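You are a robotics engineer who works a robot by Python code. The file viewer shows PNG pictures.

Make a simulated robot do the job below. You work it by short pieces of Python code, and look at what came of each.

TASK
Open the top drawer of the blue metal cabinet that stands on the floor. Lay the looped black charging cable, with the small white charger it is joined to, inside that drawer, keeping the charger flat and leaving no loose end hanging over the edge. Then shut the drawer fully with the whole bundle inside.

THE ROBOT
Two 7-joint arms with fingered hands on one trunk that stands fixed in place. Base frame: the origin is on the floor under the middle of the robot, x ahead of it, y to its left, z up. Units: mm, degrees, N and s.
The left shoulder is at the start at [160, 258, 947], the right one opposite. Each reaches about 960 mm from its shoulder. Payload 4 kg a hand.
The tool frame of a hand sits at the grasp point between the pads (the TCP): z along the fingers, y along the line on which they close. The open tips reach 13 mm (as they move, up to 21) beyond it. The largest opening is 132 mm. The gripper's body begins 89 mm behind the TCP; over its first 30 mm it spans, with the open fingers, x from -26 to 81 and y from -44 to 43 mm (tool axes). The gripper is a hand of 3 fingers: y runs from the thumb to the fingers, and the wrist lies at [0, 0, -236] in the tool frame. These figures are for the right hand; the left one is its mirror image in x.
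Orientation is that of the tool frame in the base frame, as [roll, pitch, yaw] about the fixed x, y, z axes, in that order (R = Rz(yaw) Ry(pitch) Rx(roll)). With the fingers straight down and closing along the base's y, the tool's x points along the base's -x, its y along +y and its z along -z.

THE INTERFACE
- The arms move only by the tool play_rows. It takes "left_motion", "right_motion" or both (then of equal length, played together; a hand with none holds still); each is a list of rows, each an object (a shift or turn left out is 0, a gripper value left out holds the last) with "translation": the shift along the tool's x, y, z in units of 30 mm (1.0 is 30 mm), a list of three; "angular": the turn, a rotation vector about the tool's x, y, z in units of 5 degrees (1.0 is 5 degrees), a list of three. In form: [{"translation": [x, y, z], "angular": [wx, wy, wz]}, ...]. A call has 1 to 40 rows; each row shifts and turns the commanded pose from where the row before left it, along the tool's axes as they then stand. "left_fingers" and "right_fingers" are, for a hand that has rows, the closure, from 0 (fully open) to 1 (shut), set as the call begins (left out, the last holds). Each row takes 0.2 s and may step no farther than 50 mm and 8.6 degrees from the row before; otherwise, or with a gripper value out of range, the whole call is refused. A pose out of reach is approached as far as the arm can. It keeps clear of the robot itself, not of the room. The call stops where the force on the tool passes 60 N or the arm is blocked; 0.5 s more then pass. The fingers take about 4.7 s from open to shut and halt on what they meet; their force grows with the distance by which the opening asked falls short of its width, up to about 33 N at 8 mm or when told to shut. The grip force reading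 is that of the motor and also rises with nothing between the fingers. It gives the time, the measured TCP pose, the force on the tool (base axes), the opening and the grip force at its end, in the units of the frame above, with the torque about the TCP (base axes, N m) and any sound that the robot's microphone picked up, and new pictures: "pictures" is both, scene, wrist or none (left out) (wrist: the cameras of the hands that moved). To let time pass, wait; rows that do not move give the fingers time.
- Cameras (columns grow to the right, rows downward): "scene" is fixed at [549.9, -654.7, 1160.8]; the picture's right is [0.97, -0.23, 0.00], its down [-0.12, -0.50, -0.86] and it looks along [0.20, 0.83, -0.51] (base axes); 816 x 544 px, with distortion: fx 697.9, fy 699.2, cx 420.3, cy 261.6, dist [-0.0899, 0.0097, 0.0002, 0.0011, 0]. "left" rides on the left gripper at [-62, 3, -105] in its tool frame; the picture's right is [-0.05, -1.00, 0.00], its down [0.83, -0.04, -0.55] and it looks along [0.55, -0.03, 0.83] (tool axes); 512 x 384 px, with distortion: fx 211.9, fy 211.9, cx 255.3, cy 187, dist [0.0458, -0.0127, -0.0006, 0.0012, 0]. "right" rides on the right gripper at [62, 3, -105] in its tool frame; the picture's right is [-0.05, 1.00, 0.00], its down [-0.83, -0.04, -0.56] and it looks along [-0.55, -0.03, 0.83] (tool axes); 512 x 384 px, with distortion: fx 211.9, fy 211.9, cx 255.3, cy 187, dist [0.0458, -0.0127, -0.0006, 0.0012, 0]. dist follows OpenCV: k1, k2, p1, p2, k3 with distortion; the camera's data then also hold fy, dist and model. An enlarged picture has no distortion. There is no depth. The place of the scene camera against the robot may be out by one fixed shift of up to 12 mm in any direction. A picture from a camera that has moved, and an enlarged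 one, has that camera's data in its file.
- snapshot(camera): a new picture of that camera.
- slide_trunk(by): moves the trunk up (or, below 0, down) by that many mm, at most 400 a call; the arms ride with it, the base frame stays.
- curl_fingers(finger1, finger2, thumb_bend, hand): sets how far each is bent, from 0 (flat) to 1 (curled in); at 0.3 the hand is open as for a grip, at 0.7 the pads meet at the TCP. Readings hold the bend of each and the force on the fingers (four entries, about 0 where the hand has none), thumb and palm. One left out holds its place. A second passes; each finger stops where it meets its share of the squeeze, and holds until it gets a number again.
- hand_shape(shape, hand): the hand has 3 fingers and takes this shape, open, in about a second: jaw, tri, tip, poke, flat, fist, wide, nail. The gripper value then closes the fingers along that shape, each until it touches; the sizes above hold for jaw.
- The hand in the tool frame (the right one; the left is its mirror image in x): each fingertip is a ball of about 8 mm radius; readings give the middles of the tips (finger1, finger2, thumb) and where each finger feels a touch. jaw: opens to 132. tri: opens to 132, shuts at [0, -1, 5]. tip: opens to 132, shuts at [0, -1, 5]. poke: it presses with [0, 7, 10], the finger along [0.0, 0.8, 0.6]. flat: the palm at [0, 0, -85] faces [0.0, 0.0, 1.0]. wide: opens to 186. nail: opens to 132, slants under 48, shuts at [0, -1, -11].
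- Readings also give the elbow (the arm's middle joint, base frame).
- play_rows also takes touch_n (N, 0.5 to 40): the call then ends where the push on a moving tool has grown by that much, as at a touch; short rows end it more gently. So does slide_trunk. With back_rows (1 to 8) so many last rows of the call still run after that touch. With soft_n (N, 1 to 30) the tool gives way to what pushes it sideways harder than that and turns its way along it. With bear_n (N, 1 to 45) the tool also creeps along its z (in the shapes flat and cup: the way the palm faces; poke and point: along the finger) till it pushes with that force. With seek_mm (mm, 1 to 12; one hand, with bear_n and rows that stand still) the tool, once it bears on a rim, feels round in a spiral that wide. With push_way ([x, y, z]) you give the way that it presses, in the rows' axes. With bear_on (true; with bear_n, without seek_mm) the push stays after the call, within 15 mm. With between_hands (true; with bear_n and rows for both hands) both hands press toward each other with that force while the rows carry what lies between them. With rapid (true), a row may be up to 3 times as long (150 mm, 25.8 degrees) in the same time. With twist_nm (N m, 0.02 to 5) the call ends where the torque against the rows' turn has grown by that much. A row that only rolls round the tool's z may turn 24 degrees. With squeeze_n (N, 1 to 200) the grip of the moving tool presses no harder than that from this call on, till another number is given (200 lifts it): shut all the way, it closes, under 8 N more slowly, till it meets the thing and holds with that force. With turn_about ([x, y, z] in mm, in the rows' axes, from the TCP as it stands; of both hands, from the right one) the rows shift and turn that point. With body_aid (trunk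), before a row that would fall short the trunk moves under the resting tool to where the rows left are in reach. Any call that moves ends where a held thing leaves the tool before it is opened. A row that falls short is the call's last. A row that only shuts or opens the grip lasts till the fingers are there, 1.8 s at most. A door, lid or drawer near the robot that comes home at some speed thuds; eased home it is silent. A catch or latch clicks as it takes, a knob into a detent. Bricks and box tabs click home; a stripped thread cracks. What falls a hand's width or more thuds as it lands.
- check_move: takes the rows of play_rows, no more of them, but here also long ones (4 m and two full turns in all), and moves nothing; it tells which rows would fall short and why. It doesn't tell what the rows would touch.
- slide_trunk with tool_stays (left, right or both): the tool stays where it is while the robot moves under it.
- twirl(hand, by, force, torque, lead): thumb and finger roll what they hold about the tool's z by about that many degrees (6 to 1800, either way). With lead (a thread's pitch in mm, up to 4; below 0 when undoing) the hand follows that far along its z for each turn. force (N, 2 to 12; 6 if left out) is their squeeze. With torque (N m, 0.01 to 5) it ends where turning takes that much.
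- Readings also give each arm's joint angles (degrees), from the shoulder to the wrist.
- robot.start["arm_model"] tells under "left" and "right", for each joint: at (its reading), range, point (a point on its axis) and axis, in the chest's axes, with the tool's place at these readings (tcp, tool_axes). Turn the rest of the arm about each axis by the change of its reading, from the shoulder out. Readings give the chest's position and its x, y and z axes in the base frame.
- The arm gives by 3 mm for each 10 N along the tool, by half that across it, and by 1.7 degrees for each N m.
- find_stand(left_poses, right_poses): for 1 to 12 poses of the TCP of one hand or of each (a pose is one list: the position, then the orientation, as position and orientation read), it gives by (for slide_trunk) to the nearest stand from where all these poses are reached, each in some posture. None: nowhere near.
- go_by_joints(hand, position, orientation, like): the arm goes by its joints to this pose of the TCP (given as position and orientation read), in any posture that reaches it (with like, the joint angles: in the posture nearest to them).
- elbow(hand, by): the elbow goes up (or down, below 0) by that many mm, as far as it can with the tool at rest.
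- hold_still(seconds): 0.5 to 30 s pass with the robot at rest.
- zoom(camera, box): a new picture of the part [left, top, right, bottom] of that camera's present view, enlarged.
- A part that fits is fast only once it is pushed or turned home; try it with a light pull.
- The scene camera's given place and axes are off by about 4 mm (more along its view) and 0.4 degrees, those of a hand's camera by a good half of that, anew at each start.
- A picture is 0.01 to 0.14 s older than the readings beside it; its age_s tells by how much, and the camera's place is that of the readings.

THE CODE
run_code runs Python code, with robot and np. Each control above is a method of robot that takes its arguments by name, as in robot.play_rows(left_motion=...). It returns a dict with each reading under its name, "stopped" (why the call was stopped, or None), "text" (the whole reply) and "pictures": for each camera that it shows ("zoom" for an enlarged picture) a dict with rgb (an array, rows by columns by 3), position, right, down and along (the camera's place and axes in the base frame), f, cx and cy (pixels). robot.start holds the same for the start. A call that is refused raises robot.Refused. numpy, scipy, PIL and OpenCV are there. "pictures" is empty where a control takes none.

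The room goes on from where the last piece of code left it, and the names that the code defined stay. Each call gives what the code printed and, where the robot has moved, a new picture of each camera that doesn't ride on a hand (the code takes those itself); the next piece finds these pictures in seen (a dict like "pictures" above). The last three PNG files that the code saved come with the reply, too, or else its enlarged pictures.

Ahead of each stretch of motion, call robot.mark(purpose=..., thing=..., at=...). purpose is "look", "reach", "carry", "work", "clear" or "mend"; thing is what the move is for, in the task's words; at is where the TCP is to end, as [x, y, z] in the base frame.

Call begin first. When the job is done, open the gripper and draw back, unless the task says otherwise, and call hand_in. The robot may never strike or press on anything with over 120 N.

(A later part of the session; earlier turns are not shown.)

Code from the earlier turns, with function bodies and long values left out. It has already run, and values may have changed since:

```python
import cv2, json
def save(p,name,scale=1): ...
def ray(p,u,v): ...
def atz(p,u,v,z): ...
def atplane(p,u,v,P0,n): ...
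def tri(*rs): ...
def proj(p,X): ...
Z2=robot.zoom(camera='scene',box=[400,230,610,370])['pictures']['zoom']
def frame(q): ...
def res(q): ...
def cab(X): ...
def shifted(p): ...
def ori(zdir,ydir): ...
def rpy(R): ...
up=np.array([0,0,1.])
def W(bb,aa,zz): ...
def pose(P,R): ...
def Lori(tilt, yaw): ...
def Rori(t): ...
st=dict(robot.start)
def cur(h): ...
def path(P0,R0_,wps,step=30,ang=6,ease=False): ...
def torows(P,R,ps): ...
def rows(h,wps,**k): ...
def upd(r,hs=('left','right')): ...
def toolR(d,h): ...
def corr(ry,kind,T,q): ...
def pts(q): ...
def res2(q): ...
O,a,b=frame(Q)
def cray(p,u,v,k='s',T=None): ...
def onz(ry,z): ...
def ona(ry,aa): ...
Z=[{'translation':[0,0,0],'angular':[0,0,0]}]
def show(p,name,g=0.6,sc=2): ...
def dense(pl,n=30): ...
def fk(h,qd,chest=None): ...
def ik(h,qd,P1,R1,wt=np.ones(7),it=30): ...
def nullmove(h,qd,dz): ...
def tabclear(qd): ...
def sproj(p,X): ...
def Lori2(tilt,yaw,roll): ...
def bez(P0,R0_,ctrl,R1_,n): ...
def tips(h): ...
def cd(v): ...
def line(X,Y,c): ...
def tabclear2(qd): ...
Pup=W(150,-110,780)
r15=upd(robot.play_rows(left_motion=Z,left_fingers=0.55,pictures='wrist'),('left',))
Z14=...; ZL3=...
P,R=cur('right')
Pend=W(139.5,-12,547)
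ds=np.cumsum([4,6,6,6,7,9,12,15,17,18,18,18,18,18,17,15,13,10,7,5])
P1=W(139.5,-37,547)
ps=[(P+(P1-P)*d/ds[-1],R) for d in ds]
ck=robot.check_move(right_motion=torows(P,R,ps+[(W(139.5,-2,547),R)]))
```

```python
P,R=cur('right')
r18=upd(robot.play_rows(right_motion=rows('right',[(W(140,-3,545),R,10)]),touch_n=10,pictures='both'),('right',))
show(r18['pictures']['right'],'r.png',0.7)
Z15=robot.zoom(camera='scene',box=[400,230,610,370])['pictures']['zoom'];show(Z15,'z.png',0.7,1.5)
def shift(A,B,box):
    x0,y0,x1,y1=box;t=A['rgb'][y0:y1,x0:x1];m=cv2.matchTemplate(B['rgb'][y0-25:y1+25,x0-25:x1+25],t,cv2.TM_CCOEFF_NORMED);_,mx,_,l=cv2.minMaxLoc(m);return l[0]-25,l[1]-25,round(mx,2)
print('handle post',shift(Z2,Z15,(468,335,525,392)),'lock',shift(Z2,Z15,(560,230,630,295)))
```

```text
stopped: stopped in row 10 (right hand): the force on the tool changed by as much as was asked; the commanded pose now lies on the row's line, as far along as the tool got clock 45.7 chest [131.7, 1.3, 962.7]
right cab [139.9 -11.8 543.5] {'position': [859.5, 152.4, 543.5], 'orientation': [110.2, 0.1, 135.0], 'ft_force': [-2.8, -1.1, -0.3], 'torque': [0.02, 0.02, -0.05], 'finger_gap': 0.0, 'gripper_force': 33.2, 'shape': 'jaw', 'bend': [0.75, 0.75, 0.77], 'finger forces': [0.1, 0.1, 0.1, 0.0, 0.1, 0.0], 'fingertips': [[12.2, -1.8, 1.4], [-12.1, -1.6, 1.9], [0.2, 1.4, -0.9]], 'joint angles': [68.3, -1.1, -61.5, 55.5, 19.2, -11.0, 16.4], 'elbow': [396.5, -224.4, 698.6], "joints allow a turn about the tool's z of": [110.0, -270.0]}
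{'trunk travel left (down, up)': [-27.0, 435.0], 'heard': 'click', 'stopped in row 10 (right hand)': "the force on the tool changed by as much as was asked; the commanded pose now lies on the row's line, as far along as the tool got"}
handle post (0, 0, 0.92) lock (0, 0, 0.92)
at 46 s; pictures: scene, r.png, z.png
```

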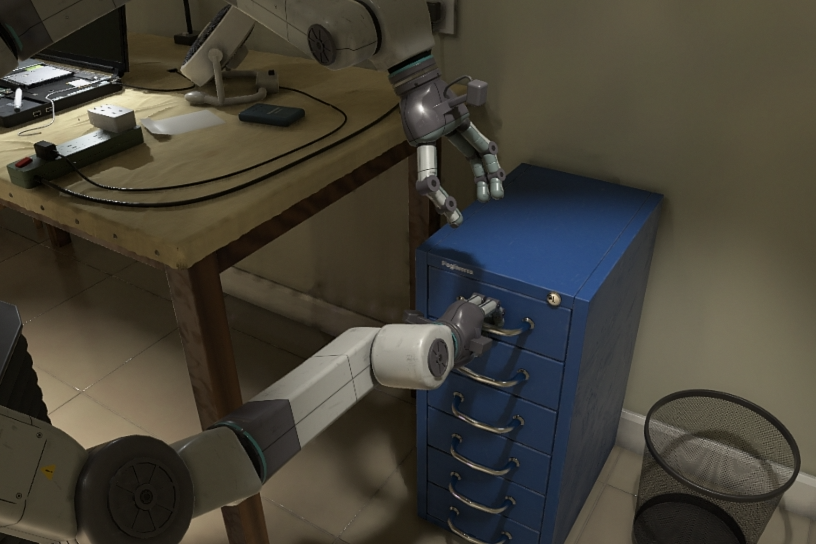

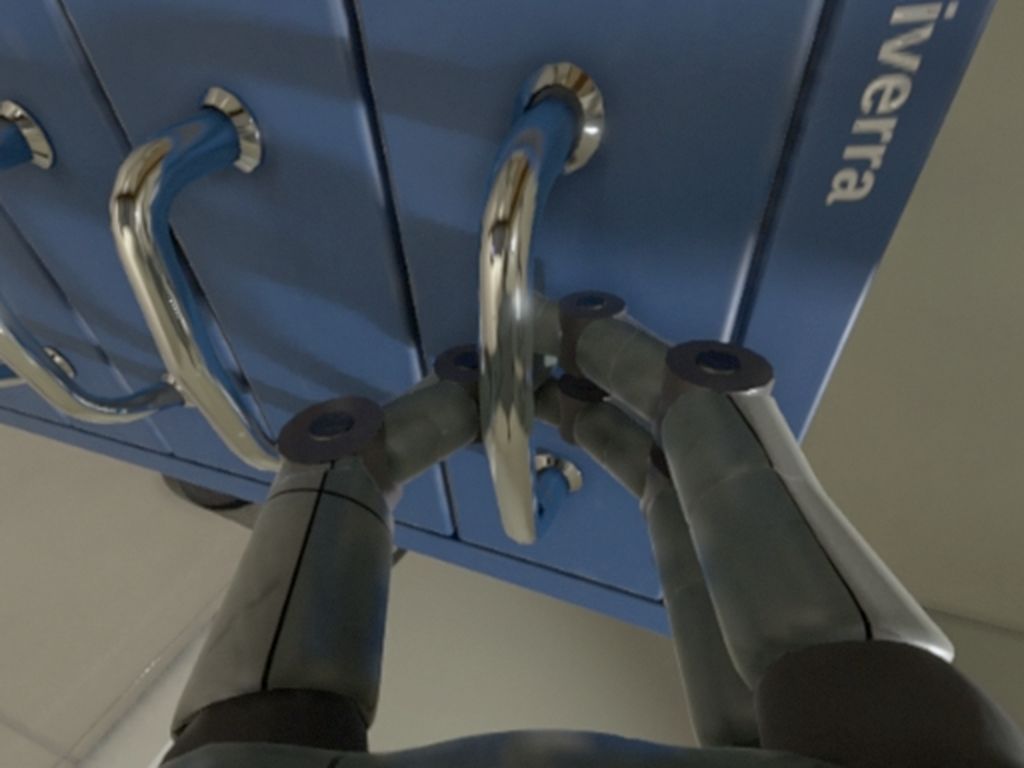

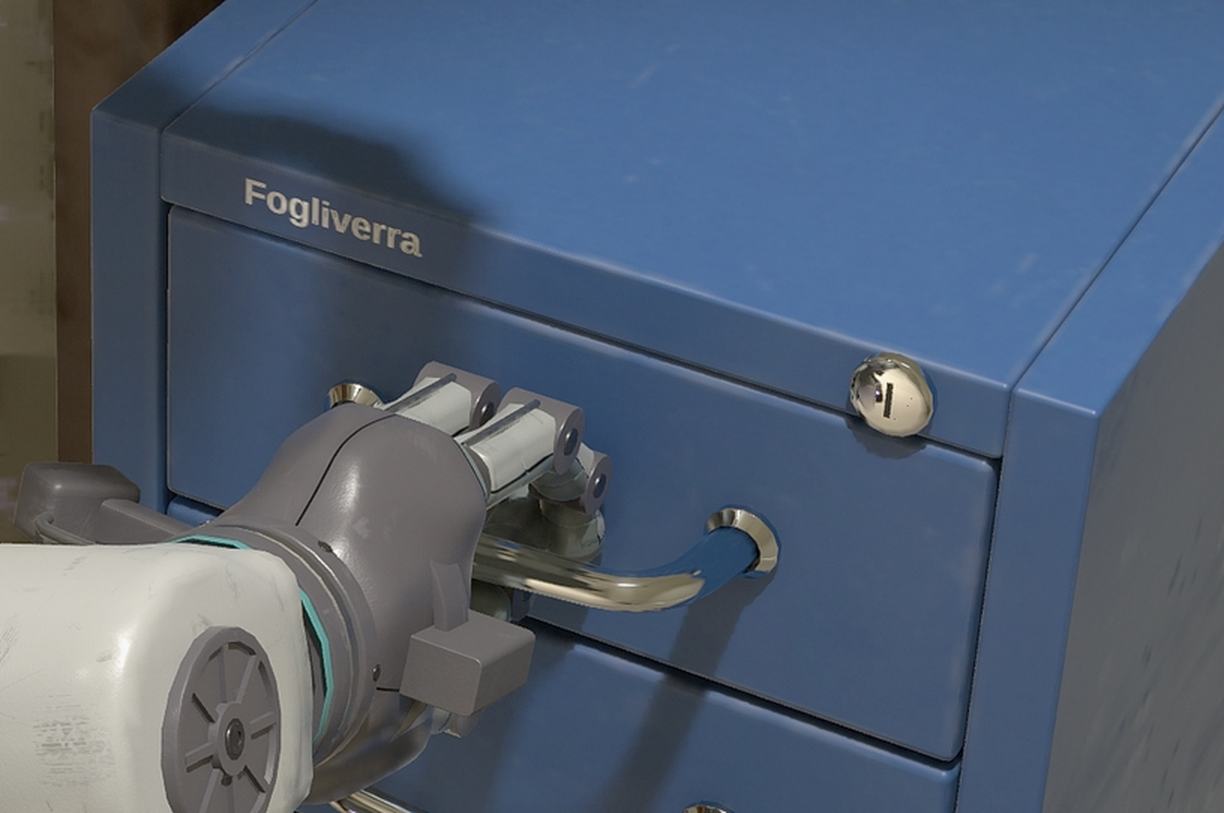

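```python
P,R=cur('right');Pb=W(142,-200,610)
robot.mark(purpose='clear',thing='top drawer handle',at=[float(v) for v in Pb])
d=-a*0.96+up*0.28
ps=[(P+d*s,R) for s in (5,10,13,15,16,17,18,19)]
r19=upd(robot.play_rows(right_motion=torows(P,R,ps),right_fingers=0.7),('right',))
if r19['stopped'] is None and st['right_finger_gap']>30:
    P,R=cur('right')
    r20=upd(robot.play_rows(right_motion=rows('right',[(Pb,R,10)],ease=True),right_fingers=0.3,pictures='both'))
    Z16=robot.zoom(camera='scene',box=[400,230,610,370])['pictures']['zoom'];show(Z16,'z.png',0.7,1.5)
    print('handle post',shift(Z2,Z16,(468,335,525,392)),'lock',shift(Z2,Z16,(560,230,630,295)))
    show(r20['pictures']['right'],'r.png',0.7)
```

```text
stopped: None clock 47.8 chest [131.7, 1.5, 962.7]
right cab [140.5 -30.6 551. ] {'position': [846.6, 138.7, 551.0], 'orientation': [109.9, 0.1, 135.0], 'ft_force': [0.3, 0.0, -0.3], 'torque': [0.0, -0.05, 0.01], 'finger_gap': 41.0, 'gripper_force': 0.0, 'shape': 'jaw', 'bend': [0.58, 0.58, 0.57], 'finger forces': [0.0, 0.0, 0.0, 0.0, 0.0, 0.1], 'fingertips': [[12.1, 27.1, 5.5], [-12.0, 28.4, 4.8], [-0.2, -28.9, 3.9]], 'joint angles': [65.6, 2.1, -60.1, 62.3, 17.0, -13.7, 17.3], 'elbow': [383.7, -244.2, 690.0], "joints allow a turn about the tool's z of": [110.0, -280.0]}
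{'trunk travel left (down, up)': [-27.0, 435.0]}
stopped: None clock 50.3 chest [130.9, 0.2, 963.0]
left cab [ 148.5 -106.9  781.6] {'position': [798.3, 79.1, 781.6], 'orientation': [176.6, 29.3, 127.7], 'ft_force': [0.3, 0.0, -0.5], 'torque': [0.01, 0.0, -0.01], 'finger_gap': 58.3, 'gripper_force': 0.1, 'shape': 'jaw', 'bend': [0.52, 0.52, 0.53], 'finger forces': [0.0, 0.0, 0.0, 0.0, 0.0, 0.0], 'fingertips': [[-11.6, 37.6, 5.8], [12.8, 37.9, 5.6], [-0.2, -39.3, 4.0]], 'joint angles': [141.4, 34.3, -114.3, 99.1, 99.3, -48.7, 101.2], 'elbow': [436.0, 424.4, 1052.8]}
right cab [ 140.5 -197.8  609.5] {'position': [728.4, 20.4, 609.5], 'orientation': [110.0, 0.1, 135.0], 'ft_force': [-0.2, 0.5, 0.3], 'torque': [0.0, 0.01, 0.02], 'finger_gap': 89.4, 'gripper_force': 0.1, 'shape': 'jaw', 'bend': [0.42, 0.42, 0.43], 'finger forces': [0.0, 0.1, 0.1, 0.1, 0.1, 0.0], 'fingertips': [[11.8, 53.3, 6.3], [-11.8, 53.8, 6.6], [0.1, -54.5, 3.8]], 'joint angles': [48.8, 28.4, -54.1, 106.3, 12.1, -26.9, 22.8], 'elbow': [292.8, -395.3, 664.4], "joints allow a turn about the tool's z of": [120.0, -330.0]}
{'trunk travel left (down, up)': [-27.0, 435.0]}
handle post (0, 0, 0.98) lock (0, 0, 0.97)
at 50 s; pictures: scene, z.png, r.png
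```

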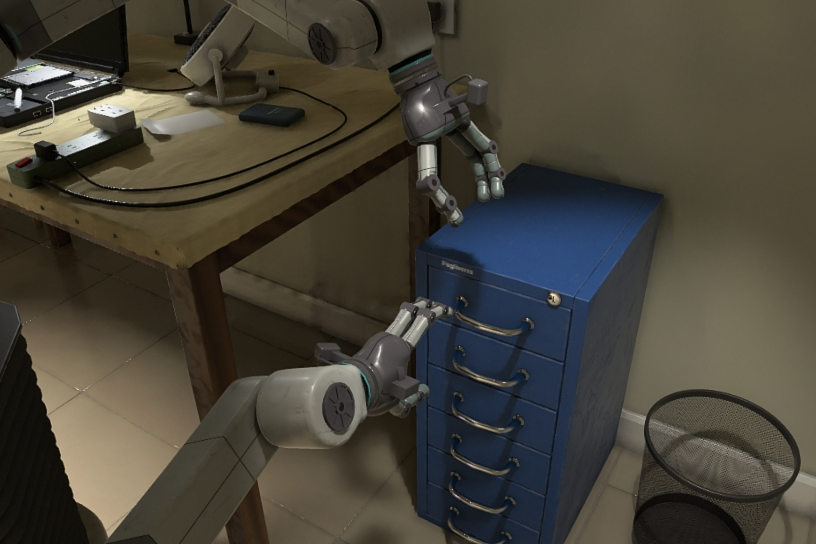

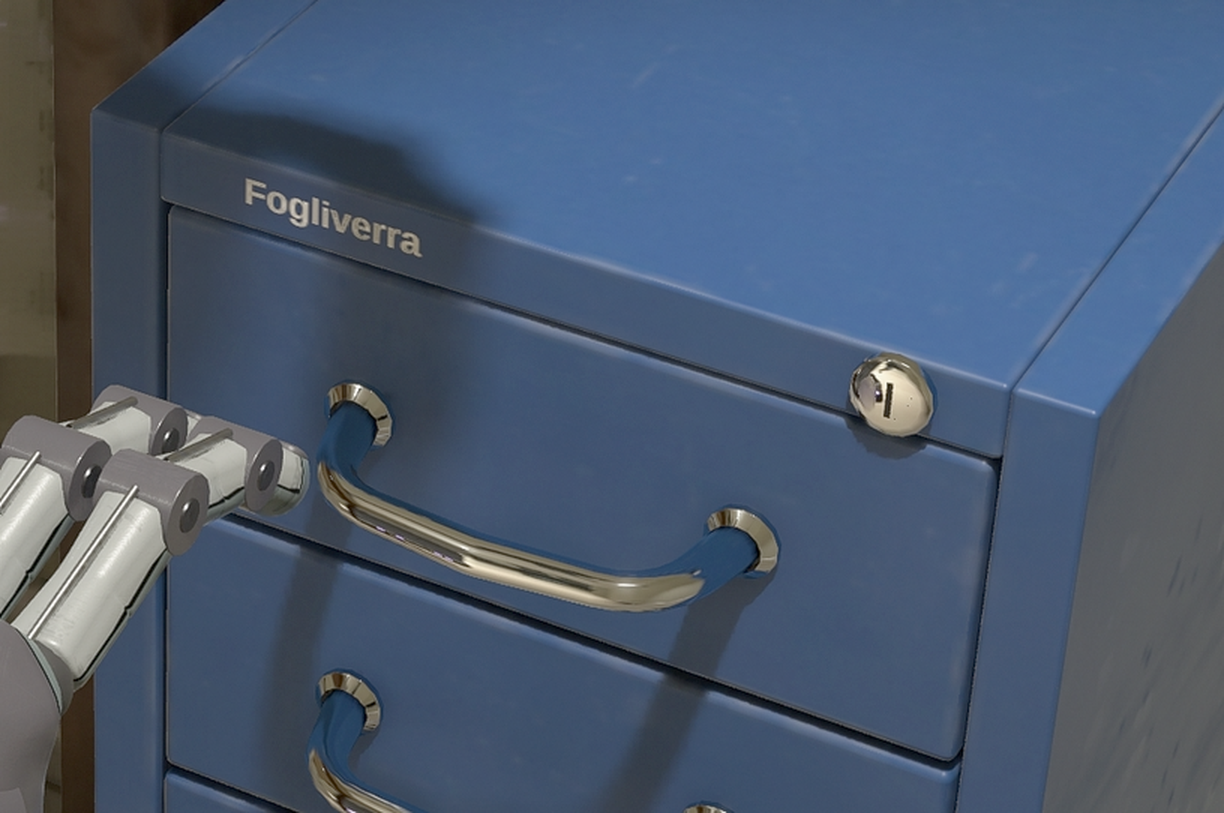

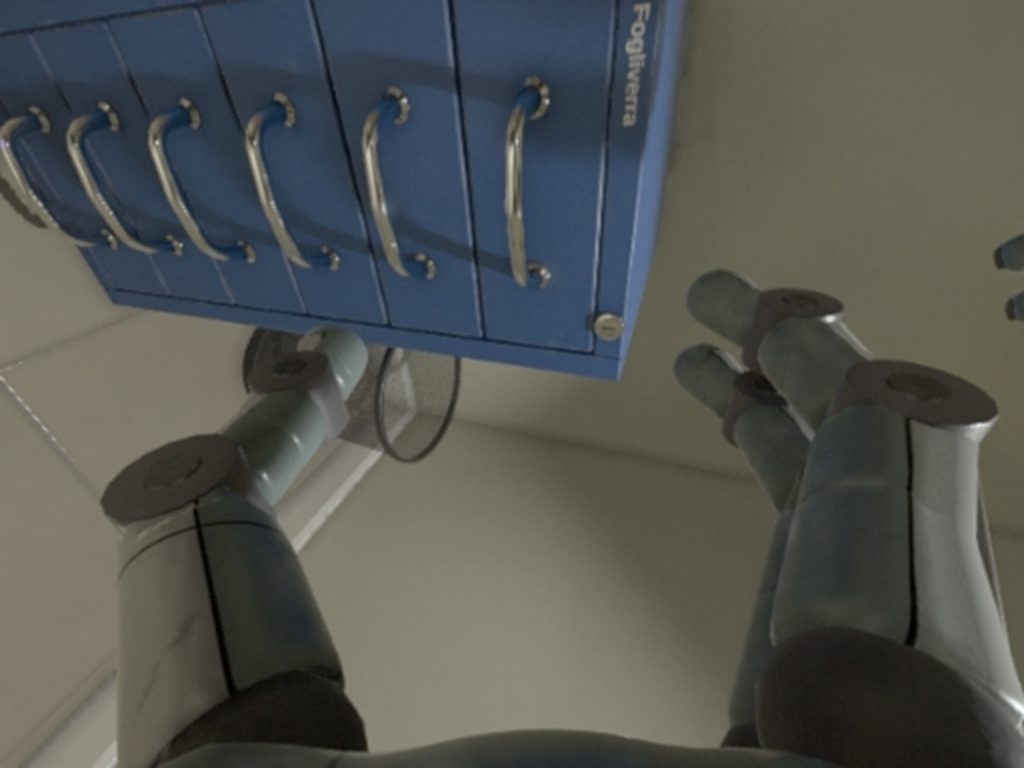

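Request:
hand_in()

```text
Handed in.
```

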